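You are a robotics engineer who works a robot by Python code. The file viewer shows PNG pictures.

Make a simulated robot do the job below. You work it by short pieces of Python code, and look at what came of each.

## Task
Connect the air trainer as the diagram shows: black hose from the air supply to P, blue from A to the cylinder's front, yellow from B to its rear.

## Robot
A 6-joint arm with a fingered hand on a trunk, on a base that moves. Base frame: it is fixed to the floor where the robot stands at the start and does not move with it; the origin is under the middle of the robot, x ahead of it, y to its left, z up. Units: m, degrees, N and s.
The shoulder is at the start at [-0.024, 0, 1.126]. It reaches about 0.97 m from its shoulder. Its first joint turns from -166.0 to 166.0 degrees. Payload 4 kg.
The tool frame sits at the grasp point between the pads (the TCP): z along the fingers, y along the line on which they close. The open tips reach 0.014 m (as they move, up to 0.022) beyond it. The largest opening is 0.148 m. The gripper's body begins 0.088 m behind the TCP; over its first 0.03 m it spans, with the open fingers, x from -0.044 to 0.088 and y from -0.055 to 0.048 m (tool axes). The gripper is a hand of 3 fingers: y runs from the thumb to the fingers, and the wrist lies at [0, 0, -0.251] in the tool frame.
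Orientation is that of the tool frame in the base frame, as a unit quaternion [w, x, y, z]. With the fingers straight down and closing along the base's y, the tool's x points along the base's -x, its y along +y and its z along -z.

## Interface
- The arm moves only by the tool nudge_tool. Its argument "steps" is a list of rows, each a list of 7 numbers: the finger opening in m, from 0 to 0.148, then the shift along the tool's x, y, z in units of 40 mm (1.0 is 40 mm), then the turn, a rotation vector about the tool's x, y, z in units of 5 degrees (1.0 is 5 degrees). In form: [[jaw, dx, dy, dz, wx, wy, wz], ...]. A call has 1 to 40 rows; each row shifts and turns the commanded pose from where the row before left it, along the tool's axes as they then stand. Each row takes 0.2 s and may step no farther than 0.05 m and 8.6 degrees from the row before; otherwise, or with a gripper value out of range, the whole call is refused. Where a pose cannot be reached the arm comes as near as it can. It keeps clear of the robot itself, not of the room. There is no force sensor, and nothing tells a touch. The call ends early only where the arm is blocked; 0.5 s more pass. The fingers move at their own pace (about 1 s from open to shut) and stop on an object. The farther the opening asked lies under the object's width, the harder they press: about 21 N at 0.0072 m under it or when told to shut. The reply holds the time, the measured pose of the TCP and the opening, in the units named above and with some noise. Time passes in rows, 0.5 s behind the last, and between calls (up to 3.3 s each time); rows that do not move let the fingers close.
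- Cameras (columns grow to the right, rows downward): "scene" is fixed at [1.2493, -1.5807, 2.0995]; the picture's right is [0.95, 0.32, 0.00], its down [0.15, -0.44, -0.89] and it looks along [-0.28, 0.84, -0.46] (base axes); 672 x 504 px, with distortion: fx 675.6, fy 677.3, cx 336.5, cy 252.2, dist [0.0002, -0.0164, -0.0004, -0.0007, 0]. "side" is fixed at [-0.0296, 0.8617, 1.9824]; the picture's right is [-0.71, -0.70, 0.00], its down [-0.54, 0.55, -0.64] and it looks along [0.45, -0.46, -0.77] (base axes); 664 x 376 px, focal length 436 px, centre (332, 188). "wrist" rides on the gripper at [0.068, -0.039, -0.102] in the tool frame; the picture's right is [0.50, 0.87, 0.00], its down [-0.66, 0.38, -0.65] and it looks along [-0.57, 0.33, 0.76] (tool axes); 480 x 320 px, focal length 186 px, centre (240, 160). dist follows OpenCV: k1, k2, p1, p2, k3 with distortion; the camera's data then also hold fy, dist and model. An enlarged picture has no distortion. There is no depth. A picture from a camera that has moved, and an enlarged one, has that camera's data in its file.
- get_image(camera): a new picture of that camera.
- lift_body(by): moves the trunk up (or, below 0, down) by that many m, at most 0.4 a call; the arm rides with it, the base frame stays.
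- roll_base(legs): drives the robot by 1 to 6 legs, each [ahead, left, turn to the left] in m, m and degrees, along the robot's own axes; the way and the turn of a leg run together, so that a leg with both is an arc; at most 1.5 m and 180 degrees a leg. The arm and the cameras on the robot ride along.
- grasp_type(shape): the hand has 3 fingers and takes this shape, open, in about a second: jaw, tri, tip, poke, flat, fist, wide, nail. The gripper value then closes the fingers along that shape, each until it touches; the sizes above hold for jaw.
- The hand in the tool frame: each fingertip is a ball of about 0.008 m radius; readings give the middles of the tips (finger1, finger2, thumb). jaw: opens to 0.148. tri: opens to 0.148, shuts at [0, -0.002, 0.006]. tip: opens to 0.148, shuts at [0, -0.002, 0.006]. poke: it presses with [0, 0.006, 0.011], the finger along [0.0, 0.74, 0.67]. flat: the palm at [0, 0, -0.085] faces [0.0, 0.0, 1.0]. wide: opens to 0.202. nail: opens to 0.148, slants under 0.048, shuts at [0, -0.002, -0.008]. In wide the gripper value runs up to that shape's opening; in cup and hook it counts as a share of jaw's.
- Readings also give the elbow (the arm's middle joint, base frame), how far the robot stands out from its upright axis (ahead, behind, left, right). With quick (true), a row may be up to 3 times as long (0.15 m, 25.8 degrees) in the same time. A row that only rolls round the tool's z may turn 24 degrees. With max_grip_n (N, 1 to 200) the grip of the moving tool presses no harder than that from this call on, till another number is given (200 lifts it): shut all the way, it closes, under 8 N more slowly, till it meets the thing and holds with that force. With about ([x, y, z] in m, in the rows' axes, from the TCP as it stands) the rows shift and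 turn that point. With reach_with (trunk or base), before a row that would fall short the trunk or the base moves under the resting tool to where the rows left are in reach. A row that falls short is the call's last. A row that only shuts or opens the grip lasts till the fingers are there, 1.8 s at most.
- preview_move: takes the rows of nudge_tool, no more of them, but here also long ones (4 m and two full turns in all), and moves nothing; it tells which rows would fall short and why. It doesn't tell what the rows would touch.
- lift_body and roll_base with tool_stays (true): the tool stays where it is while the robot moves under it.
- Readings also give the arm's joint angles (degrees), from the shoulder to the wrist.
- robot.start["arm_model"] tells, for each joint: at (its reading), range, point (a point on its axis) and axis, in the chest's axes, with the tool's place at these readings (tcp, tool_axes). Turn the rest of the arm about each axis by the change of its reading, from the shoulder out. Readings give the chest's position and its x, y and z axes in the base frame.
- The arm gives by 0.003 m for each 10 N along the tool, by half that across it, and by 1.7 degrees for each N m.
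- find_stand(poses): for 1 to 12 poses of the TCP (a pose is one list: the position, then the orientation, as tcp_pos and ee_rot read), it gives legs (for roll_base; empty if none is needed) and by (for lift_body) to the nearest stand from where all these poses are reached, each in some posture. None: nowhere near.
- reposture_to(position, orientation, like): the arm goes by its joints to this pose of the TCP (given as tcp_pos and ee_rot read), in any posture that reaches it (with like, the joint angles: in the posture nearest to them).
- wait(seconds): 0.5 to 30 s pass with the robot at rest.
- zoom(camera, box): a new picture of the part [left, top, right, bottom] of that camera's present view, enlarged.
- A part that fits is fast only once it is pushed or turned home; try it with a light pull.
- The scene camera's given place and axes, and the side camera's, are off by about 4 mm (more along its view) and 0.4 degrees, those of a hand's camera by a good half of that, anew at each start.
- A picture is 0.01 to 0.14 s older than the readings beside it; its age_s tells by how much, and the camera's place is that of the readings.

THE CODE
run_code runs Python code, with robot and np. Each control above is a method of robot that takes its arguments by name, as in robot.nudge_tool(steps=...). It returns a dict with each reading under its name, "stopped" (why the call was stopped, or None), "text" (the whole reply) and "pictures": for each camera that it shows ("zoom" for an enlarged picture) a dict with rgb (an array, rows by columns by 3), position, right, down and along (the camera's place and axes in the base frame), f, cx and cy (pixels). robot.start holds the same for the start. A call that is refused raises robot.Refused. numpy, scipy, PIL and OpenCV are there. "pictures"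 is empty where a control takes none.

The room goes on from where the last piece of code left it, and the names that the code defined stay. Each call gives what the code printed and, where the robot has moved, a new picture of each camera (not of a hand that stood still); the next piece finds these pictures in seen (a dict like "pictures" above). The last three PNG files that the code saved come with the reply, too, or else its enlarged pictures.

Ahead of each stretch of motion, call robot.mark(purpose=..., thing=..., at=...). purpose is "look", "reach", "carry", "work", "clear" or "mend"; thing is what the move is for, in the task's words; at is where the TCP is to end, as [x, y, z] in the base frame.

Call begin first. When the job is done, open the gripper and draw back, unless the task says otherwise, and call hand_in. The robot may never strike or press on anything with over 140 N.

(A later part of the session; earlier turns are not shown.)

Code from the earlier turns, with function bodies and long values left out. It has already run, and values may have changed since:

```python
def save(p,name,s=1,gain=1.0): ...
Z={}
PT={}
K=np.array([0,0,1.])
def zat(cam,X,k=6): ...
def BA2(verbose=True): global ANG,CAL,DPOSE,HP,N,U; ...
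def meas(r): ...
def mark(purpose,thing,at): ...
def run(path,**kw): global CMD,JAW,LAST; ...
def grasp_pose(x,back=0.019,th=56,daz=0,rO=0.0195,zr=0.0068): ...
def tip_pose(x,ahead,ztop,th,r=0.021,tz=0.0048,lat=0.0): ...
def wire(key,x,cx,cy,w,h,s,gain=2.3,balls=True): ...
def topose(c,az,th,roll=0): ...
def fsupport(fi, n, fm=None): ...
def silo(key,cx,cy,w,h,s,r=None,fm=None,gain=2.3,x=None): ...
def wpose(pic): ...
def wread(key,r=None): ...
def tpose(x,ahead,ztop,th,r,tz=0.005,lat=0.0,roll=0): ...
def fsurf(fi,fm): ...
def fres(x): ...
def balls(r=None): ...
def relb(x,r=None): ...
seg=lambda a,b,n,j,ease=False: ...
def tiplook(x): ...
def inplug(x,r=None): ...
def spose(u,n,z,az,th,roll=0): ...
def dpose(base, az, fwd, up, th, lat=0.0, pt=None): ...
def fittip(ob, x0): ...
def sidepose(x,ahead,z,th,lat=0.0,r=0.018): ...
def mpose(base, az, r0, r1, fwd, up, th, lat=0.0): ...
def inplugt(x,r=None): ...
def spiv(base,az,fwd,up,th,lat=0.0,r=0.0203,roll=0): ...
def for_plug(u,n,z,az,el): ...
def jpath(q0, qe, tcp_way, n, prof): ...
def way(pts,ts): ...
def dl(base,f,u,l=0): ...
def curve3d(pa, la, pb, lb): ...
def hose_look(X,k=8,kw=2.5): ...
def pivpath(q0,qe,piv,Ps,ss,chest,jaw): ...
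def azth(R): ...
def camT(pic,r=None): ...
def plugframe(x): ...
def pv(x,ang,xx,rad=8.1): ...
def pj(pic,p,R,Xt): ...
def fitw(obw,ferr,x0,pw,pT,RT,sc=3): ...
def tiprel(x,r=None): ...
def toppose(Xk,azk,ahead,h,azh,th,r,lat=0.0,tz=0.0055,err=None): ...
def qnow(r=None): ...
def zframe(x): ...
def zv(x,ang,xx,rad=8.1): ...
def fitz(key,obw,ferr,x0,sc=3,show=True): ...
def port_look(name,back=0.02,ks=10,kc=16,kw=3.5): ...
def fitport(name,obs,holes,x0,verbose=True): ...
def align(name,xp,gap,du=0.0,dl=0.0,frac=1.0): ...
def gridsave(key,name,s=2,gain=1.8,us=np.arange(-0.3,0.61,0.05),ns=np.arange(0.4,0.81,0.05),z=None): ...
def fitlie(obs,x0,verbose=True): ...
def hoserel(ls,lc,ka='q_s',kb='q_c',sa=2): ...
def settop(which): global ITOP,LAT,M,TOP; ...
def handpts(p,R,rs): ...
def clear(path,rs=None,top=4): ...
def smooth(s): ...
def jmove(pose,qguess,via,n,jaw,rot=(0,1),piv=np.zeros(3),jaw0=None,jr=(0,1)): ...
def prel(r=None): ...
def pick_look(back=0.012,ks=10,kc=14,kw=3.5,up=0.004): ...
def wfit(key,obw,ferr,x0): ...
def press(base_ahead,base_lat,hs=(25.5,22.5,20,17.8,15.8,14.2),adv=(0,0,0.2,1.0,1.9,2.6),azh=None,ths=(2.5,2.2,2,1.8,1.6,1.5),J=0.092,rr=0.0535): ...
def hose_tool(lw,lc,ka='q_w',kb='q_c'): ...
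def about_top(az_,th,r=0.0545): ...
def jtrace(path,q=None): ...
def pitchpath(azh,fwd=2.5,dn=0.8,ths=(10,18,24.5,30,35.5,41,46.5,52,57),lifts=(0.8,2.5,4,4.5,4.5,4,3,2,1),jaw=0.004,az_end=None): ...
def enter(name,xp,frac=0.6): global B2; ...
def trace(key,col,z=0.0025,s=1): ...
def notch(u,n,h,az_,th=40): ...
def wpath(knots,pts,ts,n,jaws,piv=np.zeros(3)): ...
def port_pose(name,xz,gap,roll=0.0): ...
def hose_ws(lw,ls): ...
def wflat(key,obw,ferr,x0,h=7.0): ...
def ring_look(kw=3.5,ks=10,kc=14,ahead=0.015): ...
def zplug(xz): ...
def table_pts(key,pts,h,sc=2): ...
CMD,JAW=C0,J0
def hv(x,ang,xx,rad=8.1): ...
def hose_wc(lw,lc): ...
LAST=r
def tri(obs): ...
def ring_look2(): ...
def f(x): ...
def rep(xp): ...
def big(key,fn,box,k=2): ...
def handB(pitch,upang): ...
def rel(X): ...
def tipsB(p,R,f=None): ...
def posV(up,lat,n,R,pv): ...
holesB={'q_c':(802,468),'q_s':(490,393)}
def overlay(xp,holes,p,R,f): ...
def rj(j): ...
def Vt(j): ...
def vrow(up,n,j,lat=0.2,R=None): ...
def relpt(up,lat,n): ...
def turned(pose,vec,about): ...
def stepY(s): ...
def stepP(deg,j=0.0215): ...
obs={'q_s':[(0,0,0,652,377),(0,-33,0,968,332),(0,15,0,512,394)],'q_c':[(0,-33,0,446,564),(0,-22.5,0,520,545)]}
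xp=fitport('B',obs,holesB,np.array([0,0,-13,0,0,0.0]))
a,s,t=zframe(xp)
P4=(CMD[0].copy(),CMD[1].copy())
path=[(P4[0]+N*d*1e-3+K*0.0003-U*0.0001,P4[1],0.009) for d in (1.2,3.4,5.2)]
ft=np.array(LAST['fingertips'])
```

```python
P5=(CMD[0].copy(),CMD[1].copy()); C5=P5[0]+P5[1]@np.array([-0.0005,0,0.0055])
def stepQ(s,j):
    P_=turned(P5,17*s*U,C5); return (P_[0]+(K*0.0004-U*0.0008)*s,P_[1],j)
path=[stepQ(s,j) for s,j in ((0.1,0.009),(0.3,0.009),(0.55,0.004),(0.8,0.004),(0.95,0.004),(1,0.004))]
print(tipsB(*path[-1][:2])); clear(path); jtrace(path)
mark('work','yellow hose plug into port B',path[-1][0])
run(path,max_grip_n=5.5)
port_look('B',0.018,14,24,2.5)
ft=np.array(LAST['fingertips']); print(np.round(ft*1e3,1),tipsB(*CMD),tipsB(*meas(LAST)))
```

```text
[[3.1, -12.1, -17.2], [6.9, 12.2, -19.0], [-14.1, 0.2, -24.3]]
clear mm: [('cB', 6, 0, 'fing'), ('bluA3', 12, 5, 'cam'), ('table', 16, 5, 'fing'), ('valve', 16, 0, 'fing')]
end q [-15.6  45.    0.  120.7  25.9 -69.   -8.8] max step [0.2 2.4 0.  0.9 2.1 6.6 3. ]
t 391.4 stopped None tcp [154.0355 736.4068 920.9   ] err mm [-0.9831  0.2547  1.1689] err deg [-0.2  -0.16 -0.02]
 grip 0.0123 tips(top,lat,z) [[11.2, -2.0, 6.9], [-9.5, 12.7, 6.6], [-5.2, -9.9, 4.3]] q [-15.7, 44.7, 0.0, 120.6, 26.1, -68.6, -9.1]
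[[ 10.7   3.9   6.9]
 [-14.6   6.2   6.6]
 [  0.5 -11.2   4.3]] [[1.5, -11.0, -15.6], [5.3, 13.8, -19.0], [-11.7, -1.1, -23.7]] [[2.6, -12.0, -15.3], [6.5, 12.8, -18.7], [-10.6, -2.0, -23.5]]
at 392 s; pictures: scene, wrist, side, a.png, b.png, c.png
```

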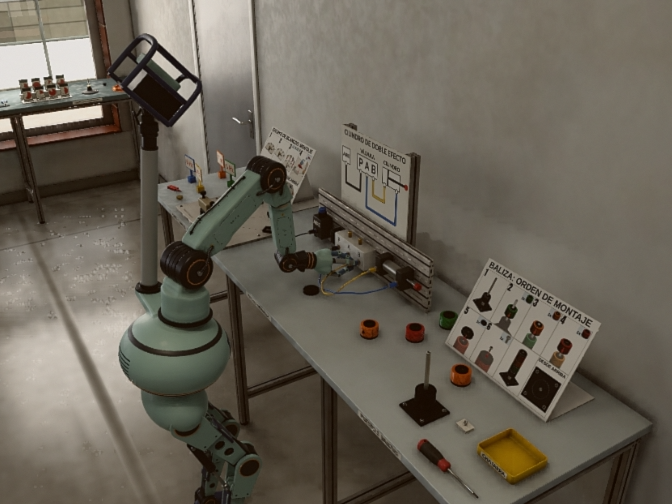

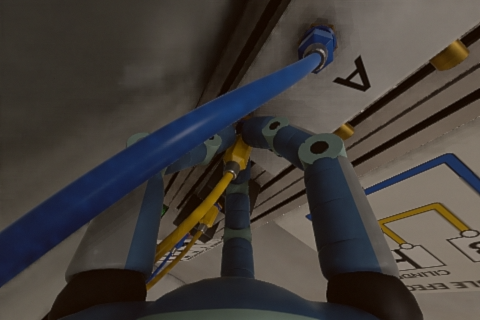

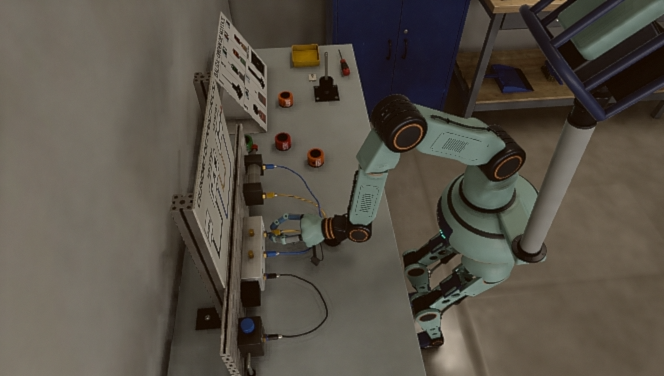

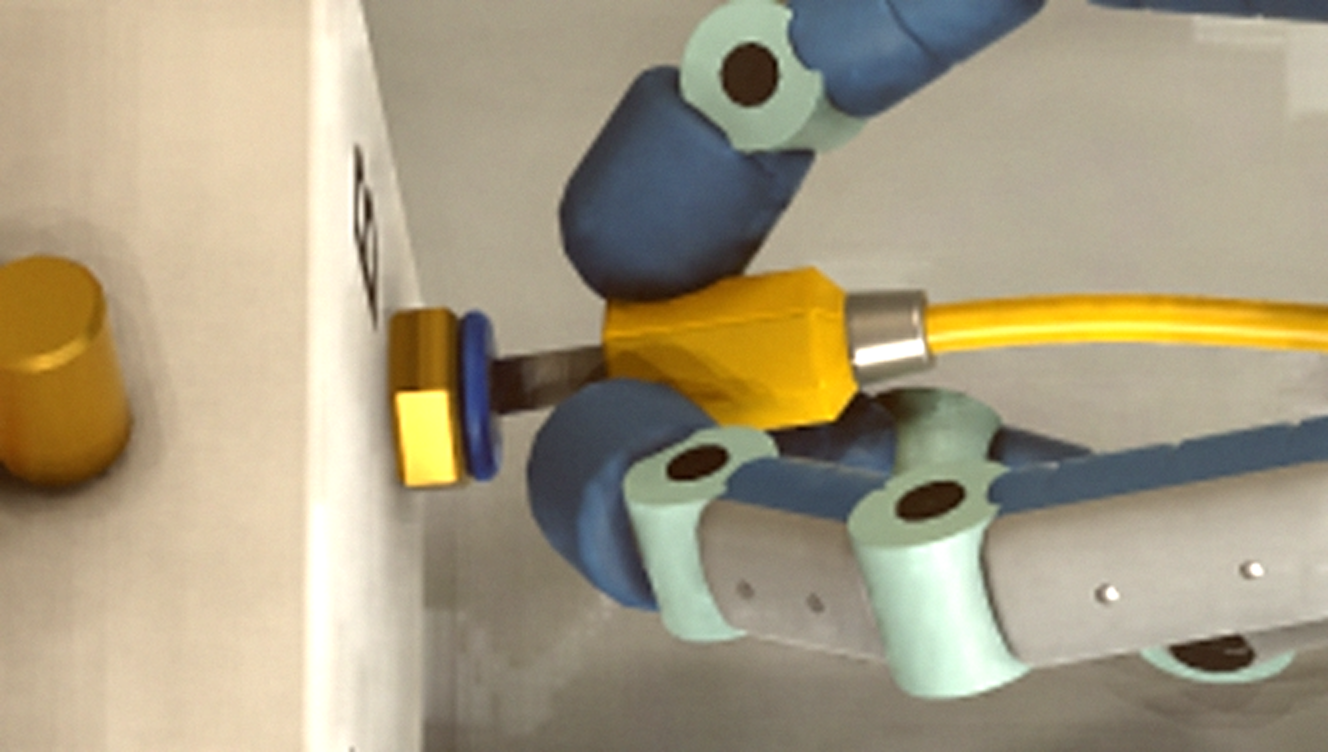

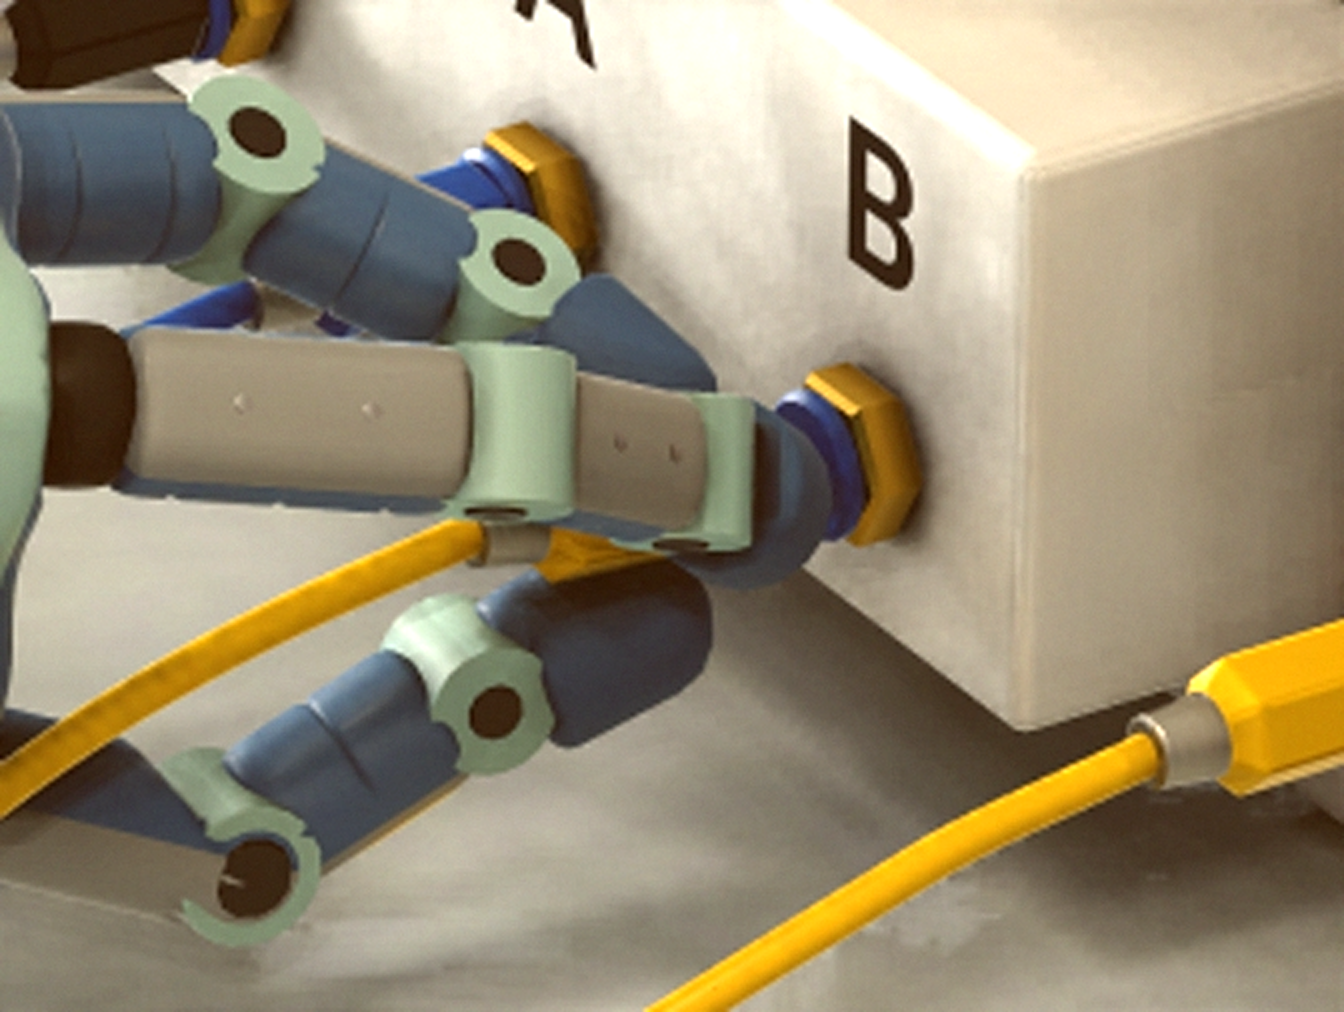

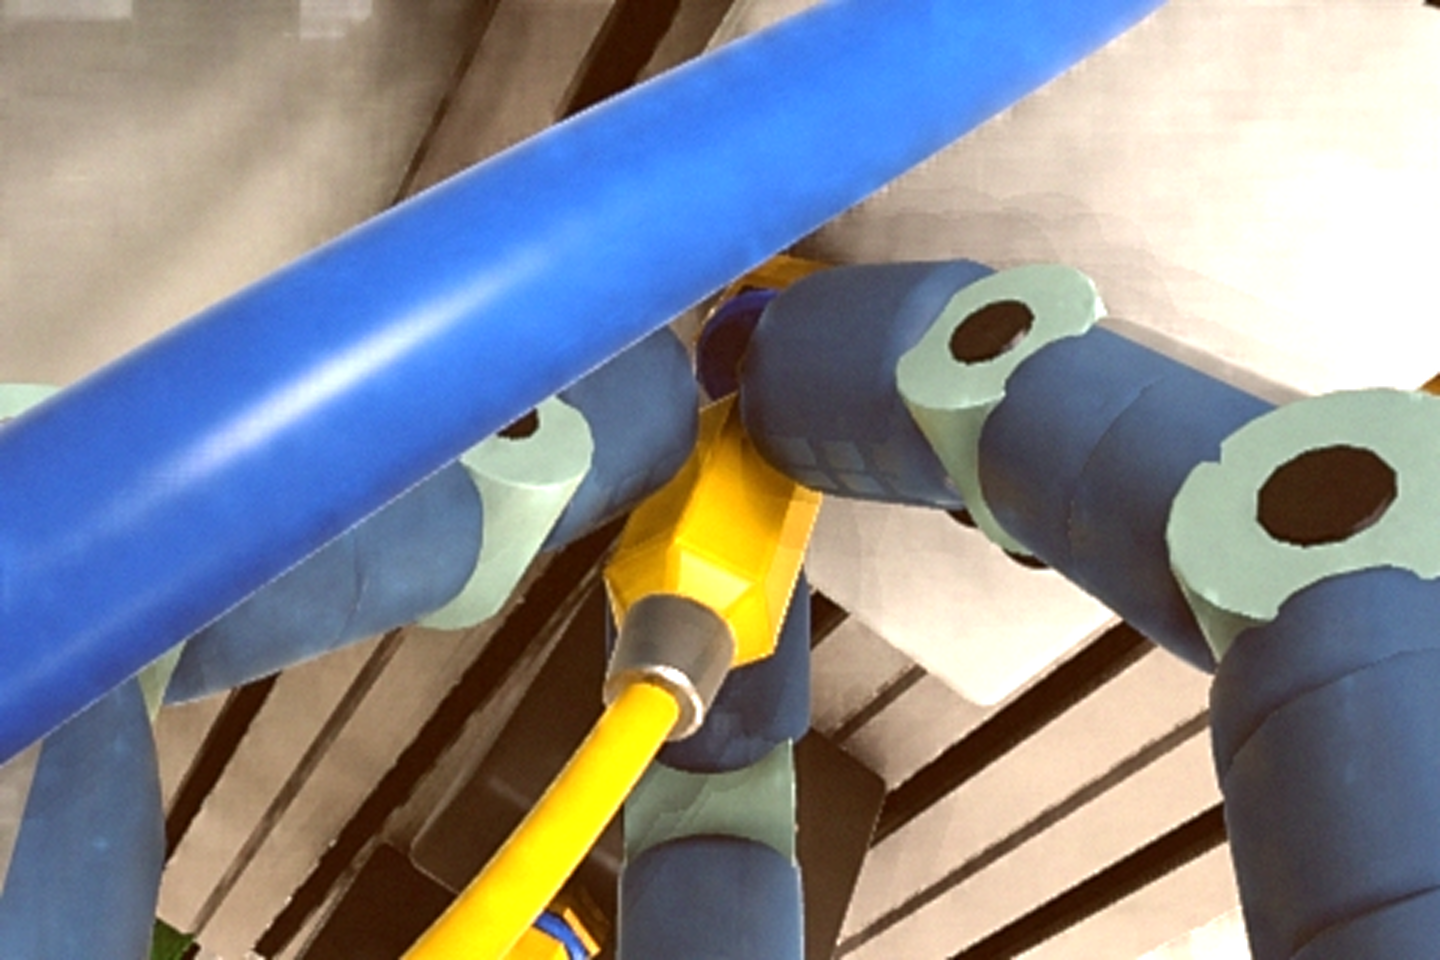

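```python
obs={'q_s':[(0,0,0,609,370),(0,-33,0,928,329),(0,12,0,496,385)],'q_c':[(0,-33,0,470,533)]}
xp=fitport('B',obs,holesB,np.array([0,0,-13,0,0,0.0]))
print('ferrule end',np.round(xp[:3]-33*zframe(xp)[0],1))
X=PT['B']-N*0.09-K*0.01-U*0.02
Z['h_c']=zat('scene',X,8); Z['h_s']=zat('side',X,5)
save(Z['h_s'],'a.png',2,2.0); save(Z['h_c'],'b.png',2,2.2)
```

```text
offsets px {'q_s': array([-1.3,  3.2]), 'q_c': array([-1.3,  0.8])} rms 1.6
hex front (up,lat,n) [  4.6  -1.4 -13. ] tilt up/lat [-0.2 -3.7] roll 0.0 nose [ 4.5 -2.4  1.9]
ferrule end [  4.7   0.7 -46. ]
at 392 s; pictures: a.png, b.png
```

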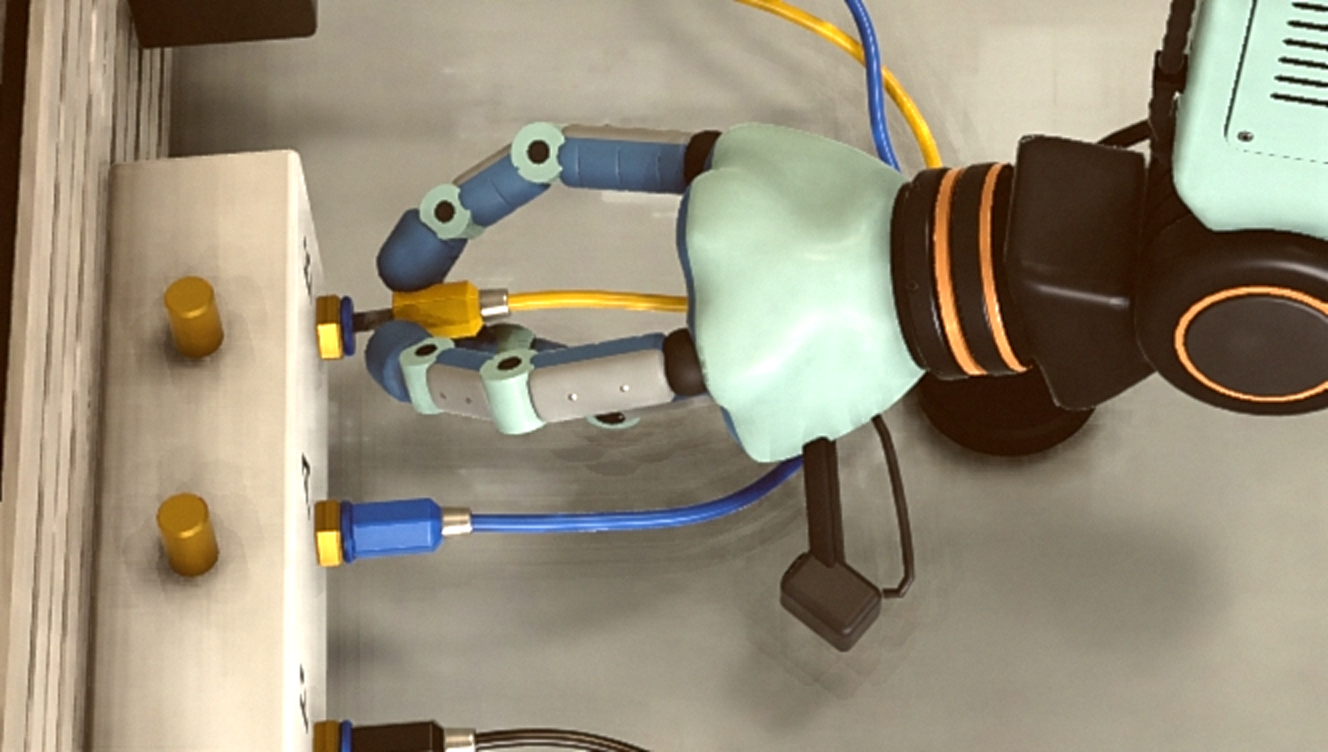

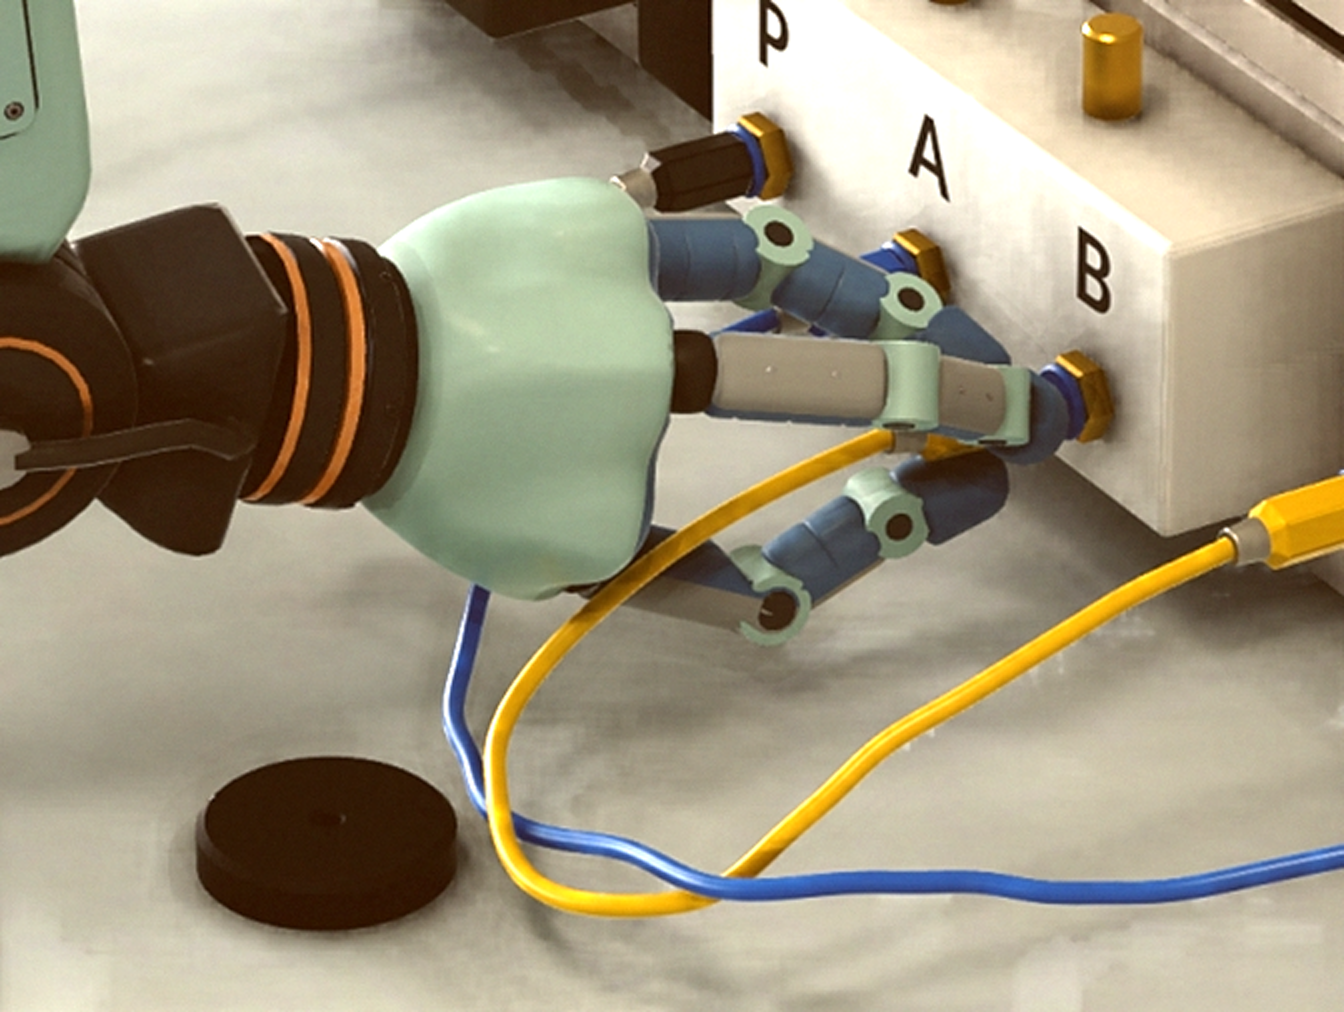

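```python
P6=(CMD[0].copy(),CMD[1].copy())
path=[(P6[0]+(N*0.0016-K*0.0013+U*0.0003)*s,P6[1],0.004) for s in (0.3,0.75,1.0)]
mark('work','yellow hose plug into port B',path[-1][0])
run(path,max_grip_n=15)
port_look('B',0.018,14,24,2.5)
ft=np.array(LAST['fingertips']); print(np.round(ft*1e3,1),tipsB(*CMD),tipsB(*meas(LAST)))
```

```text
t 392.9 stopped None tcp [154.5609 739.0571 919.6   ] err mm [-0.7577  1.305   1.1689] err deg [-0.2  -0.16 -0.02]
 grip 0.012 tips(top,lat,z) [[11.0, -1.8, 4.7], [-8.1, 12.8, 5.7], [-4.2, -8.4, 4.3]] q [-15.7, 44.9, 0.0, 120.2, 26.1, -68.5, -9.2]
[[ 10.4   3.9   4.7]
 [-13.4   7.    5.7]
 [  0.6  -9.4   4.3]] [[0.8, -10.8, -16.1], [5.0, 12.8, -17.8], [-11.3, -0.9, -21.6]] [[1.9, -11.6, -14.8], [6.2, 12.0, -16.5], [-10.1, -1.7, -20.3]]
at 393 s; pictures: scene, wrist, side, a.png, b.png, c.png
```

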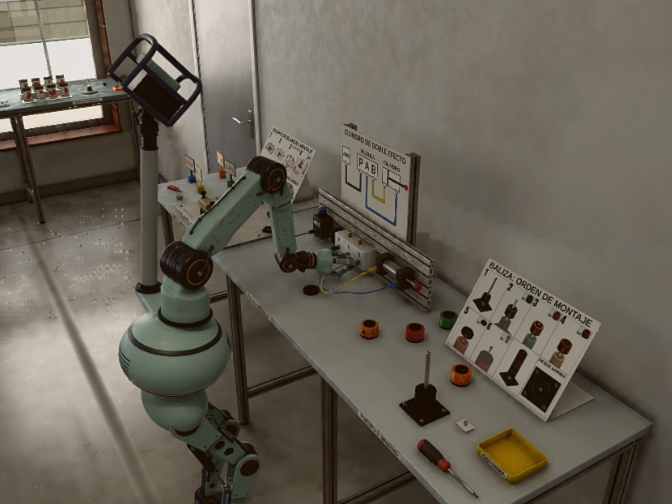

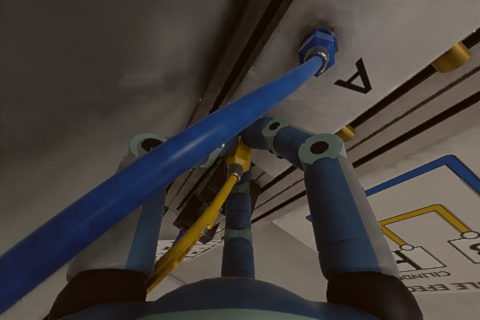

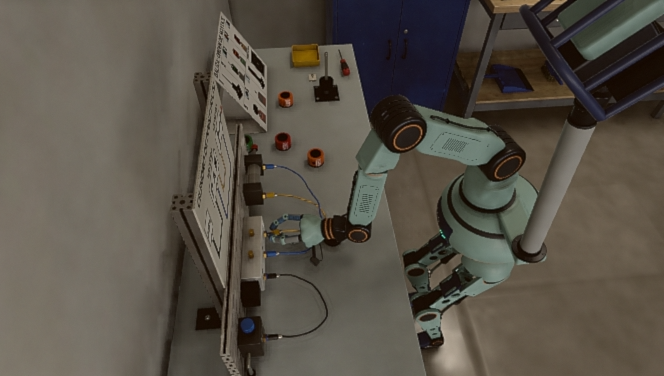

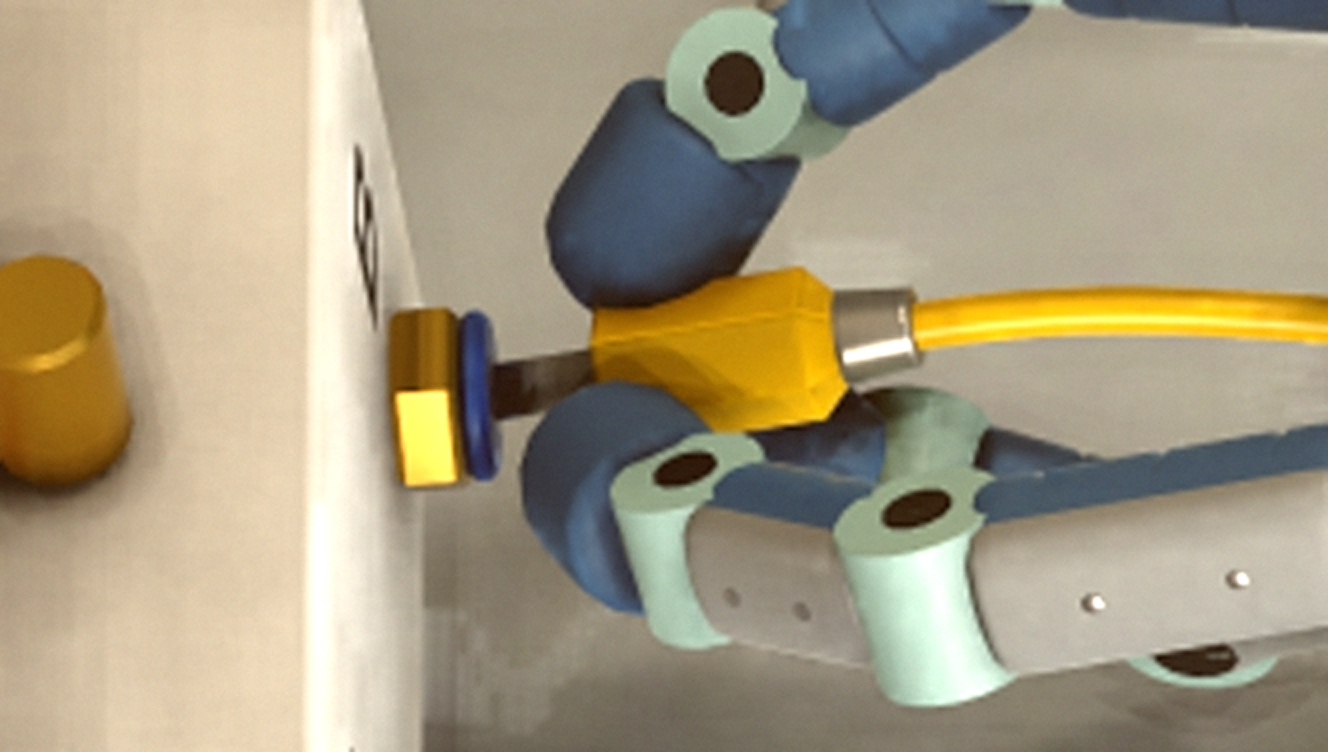

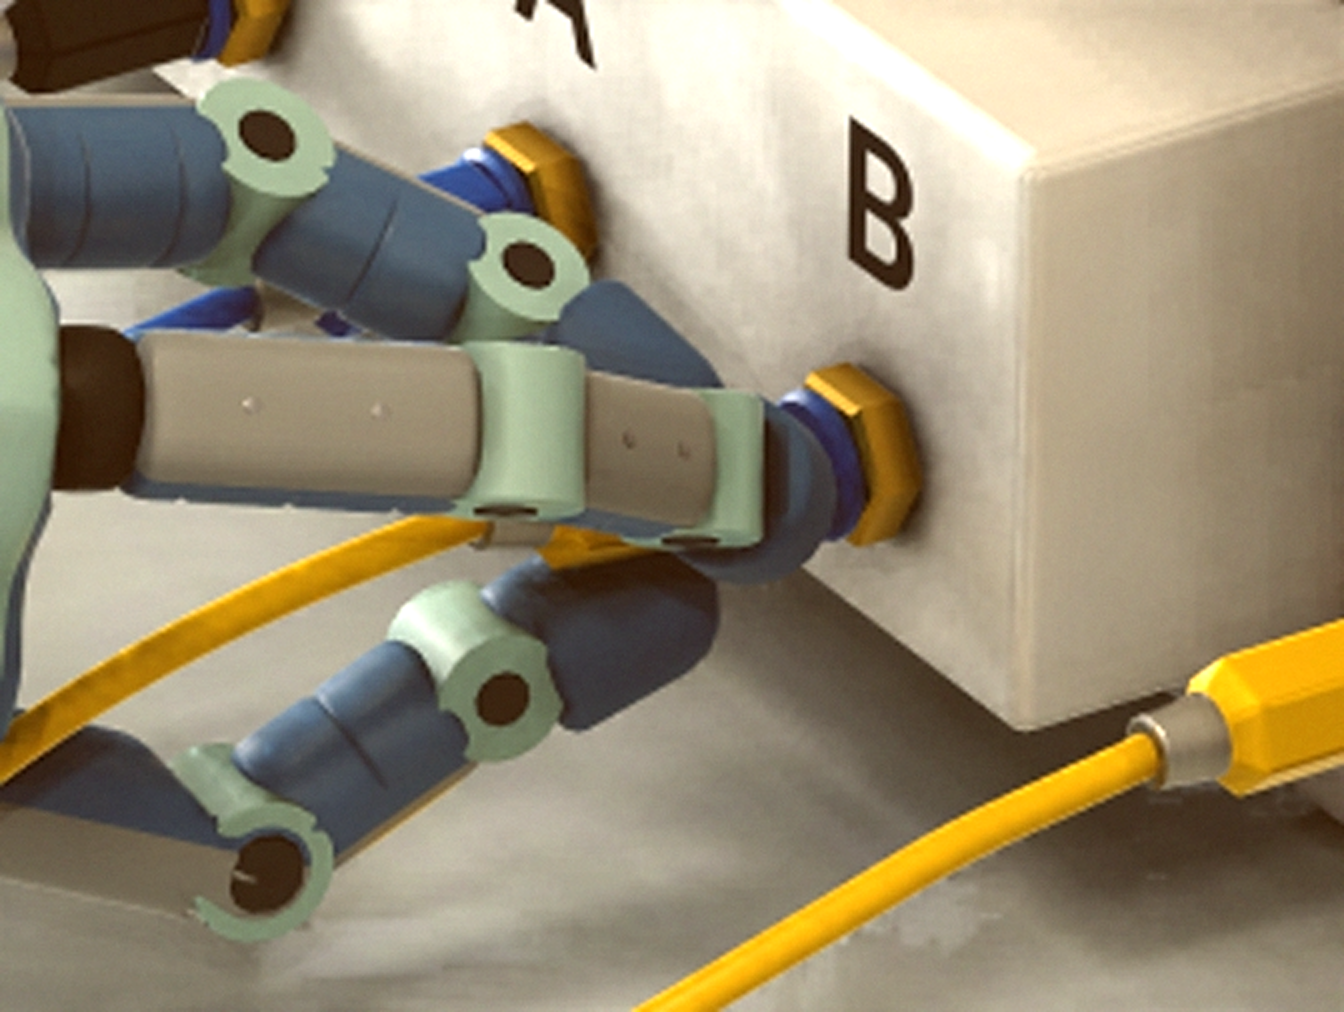

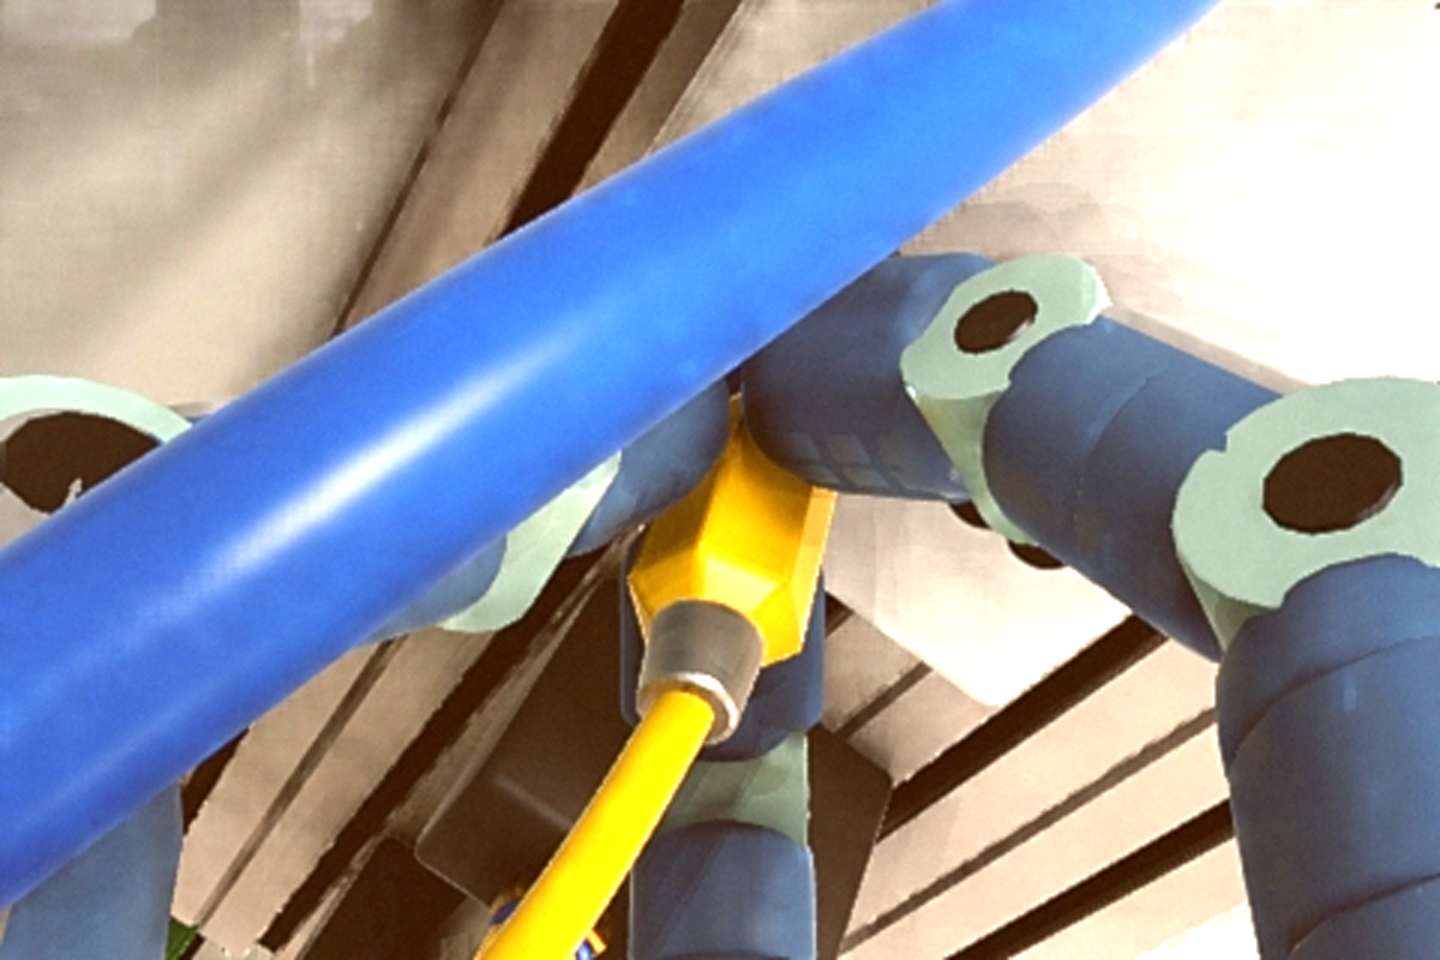

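```python
obs={'q_s':[(0,0,0,599,375),(0,-33,0,915,326),(0,11,0,496,390)],'q_c':[(0,-33,0,477,514),(0,14,0,822,464)]}
xp=fitport('B',obs,holesB,np.array([0,0,-13,0,0,0.0]))
a,s,t=zframe(xp)
for xx in (15,0,-5,-22,-33): print(xx,np.round(xp[:3]+a*xx,1))
overlay(xp,holesB,*meas(LAST),ft); rep(xp)
```

```text
offsets px {'q_s': array([-1.3,  3.2]), 'q_c': array([-1.3,  0.8])} rms 2.38
hex front (up,lat,n) [  1.9   0.1 -11.7] tilt up/lat [-7.8  0.3] roll 0.0 nose [-0.2  0.2  3.2]
15 [-0.2  0.2  3.2]
0 [  1.9   0.1 -11.7]
-5 [  2.5   0.1 -16.6]
-22 [  4.9  -0.  -33.5]
-33 [  6.4  -0.1 -44.4]
 tip along -3.2 up -0.4 lat 11.7
 tip along -5.3 up 3.6 lat -11.9
 tip along -6.9 up -13.1 lat 1.7
at 393 s; pictures: oa.png, ob.png, oc.png
```

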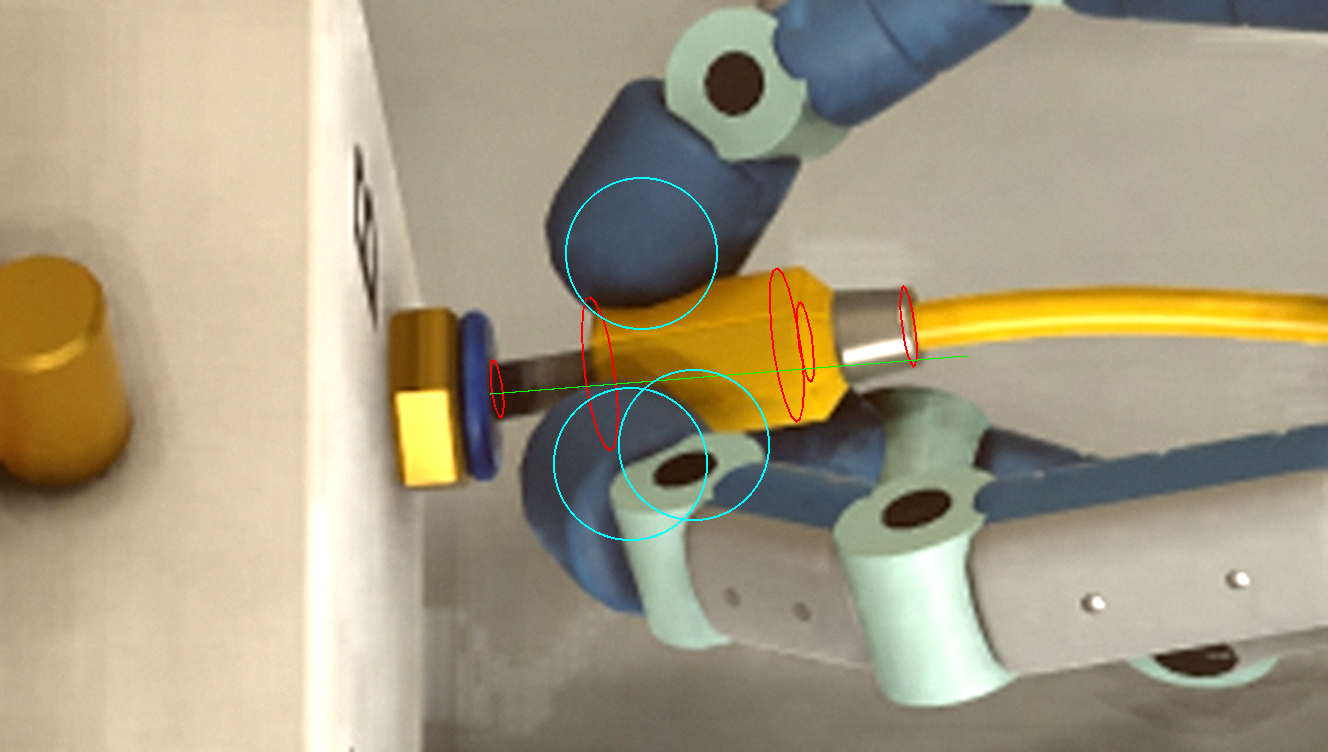

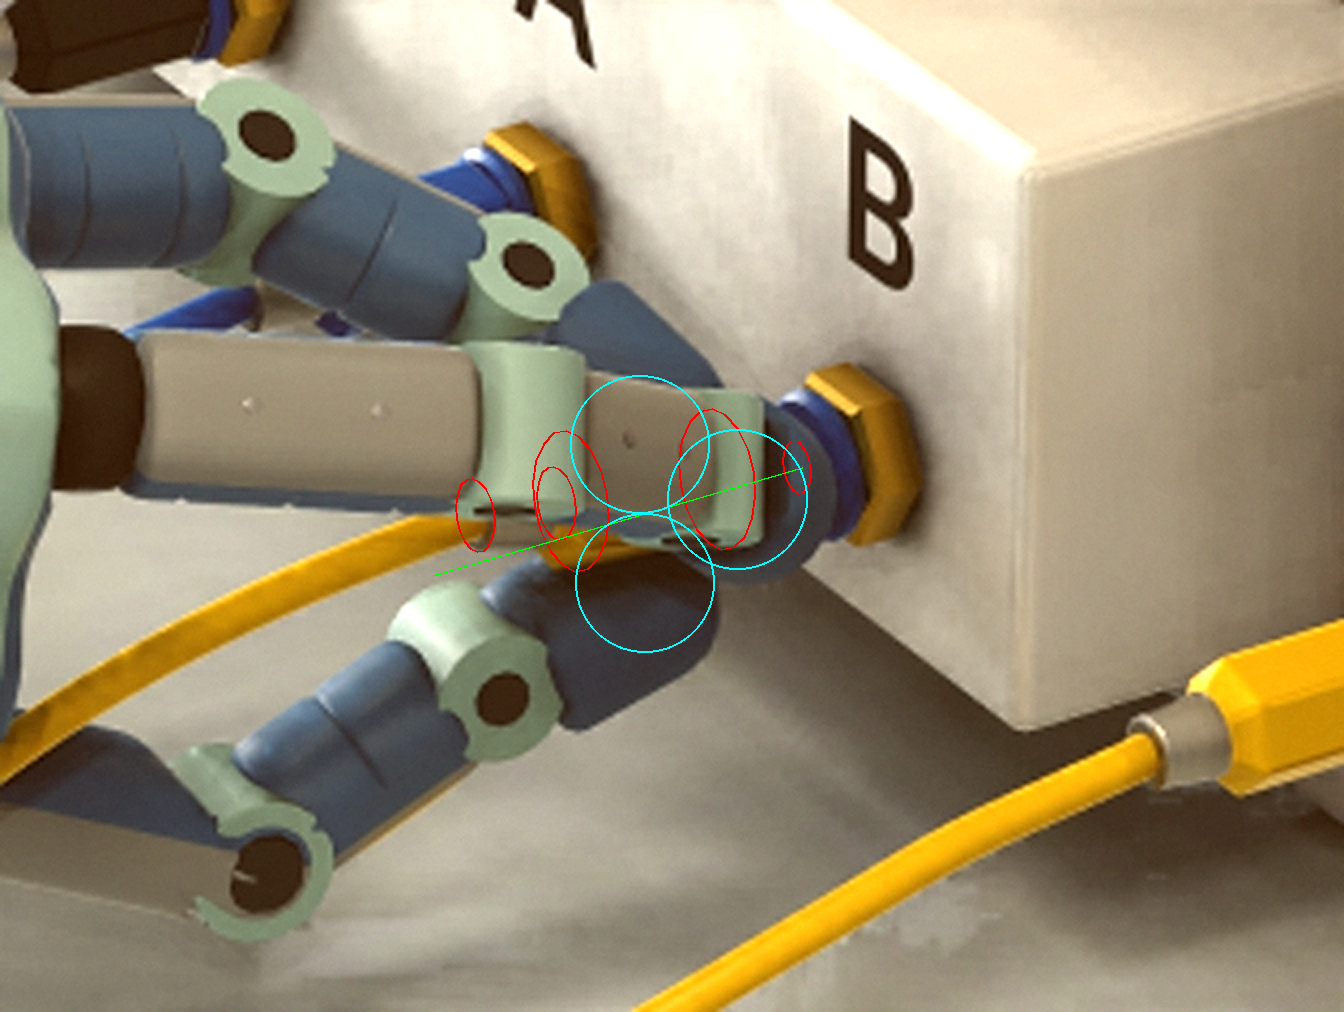

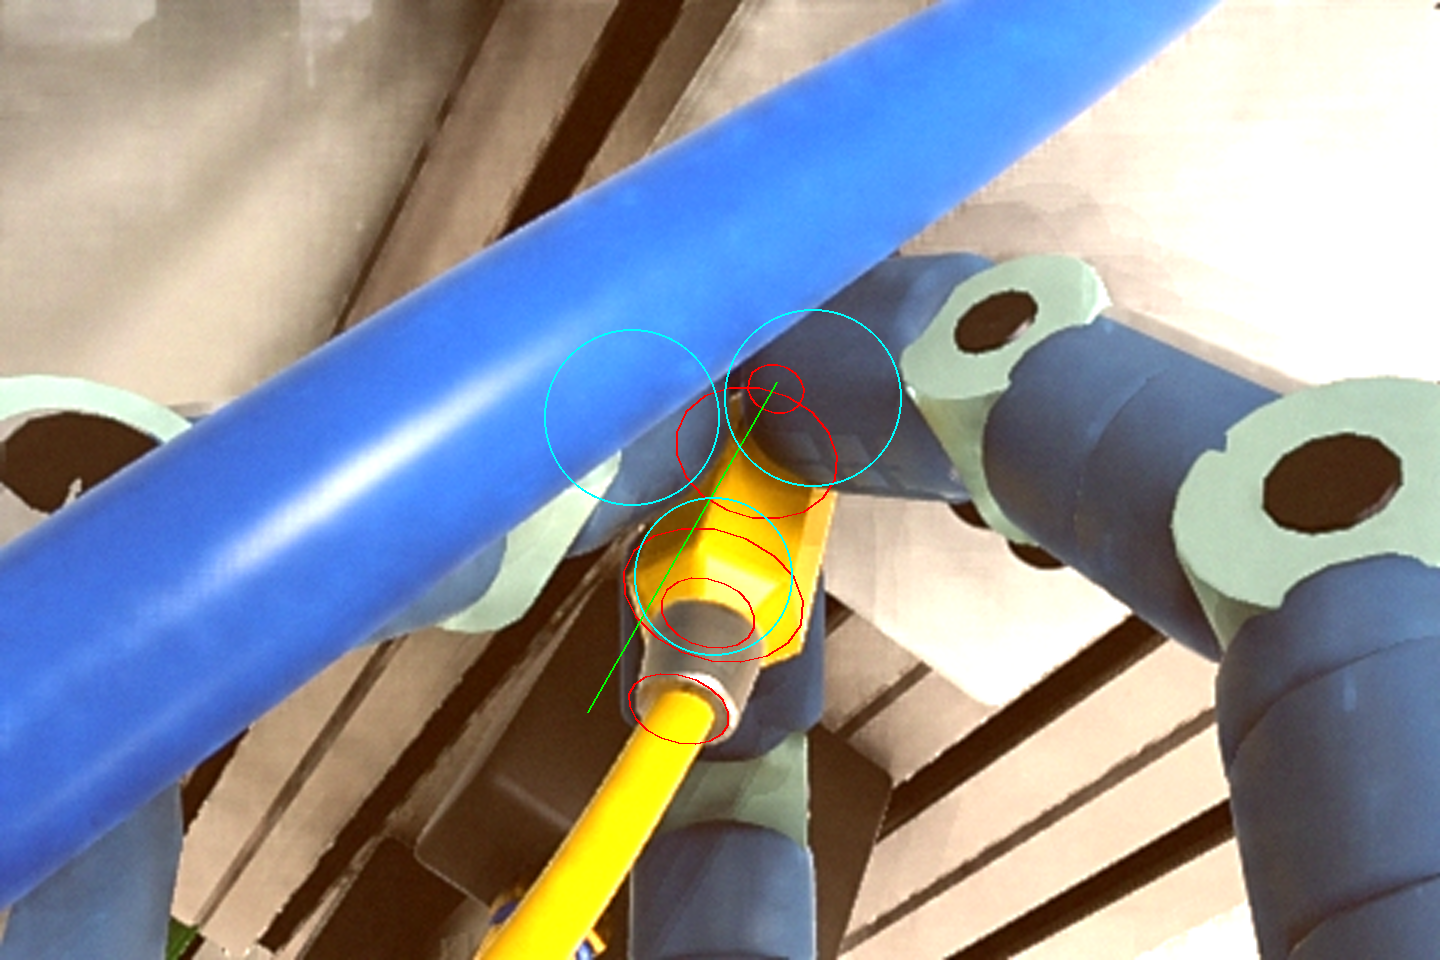

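```python
P7=(CMD[0].copy(),CMD[1].copy()); NS=relpt(-0.2,0.2,2.0)
def stepR(s,d):
    P_=turned(P7,5.5*s*U,NS); return (P_[0]+N*d*1e-3-K*0.0002*s,P_[1],0.004)
path=[stepR(0.25,0),stepR(0.7,0.1),stepR(1,0.5),stepR(1,1.8),stepR(1,3.0)]
print(tipsB(*path[-1][:2])); clear(path); jtrace(path)
mark('work','yellow hose plug into port B',path[-1][0])
run(path)
port_look('B',0.018,14,24,2.5)
ft=np.array(LAST['fingertips']); print(np.round(ft*1e3,1),tipsB(*CMD),tipsB(*meas(LAST)))
```

```text
[[-1.2, -10.8, -13.1], [2.8, 12.8, -15.3], [-13.7, -0.9, -17.4]]
clear mm: [('cB', 4, 4, 'fing'), ('bluA3', 6, 4, 'cam'), ('table', 7, 2, 'cam'), ('valve', 14, 4, 'fing')]
end q [-15.4  49.2   0.  118.9  24.7 -76.6  -6.6] max step [0.2 1.7 0.  0.4 0.6 3.6 1.1]
t 394.2 stopped None tcp [154.8429 741.3745 917.2   ] err mm [-0.4757  0.4225  1.38  ] err deg [0.25 0.07 0.24]
 grip 0.012 tips(top,lat,z) [[10.8, -0.7, 4.4], [-8.1, 12.8, 5.7], [-4.2, -8.4, 4.3]] q [-15.5, 49.0, 0.0, 118.9, 24.5, -76.5, -6.6]
[[  9.7   4.8   4.4]
 [-13.4   7.    5.7]
 [  0.6  -9.4   4.3]] [[-0.2, -10.2, -13.4], [2.8, 12.8, -15.3], [-13.7, -0.9, -17.4]] [[1.2, -10.7, -13.0], [4.2, 12.3, -14.8], [-12.3, -1.4, -17.0]]
at 394 s; pictures: scene, wrist, side, a.png, b.png, c.png
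```

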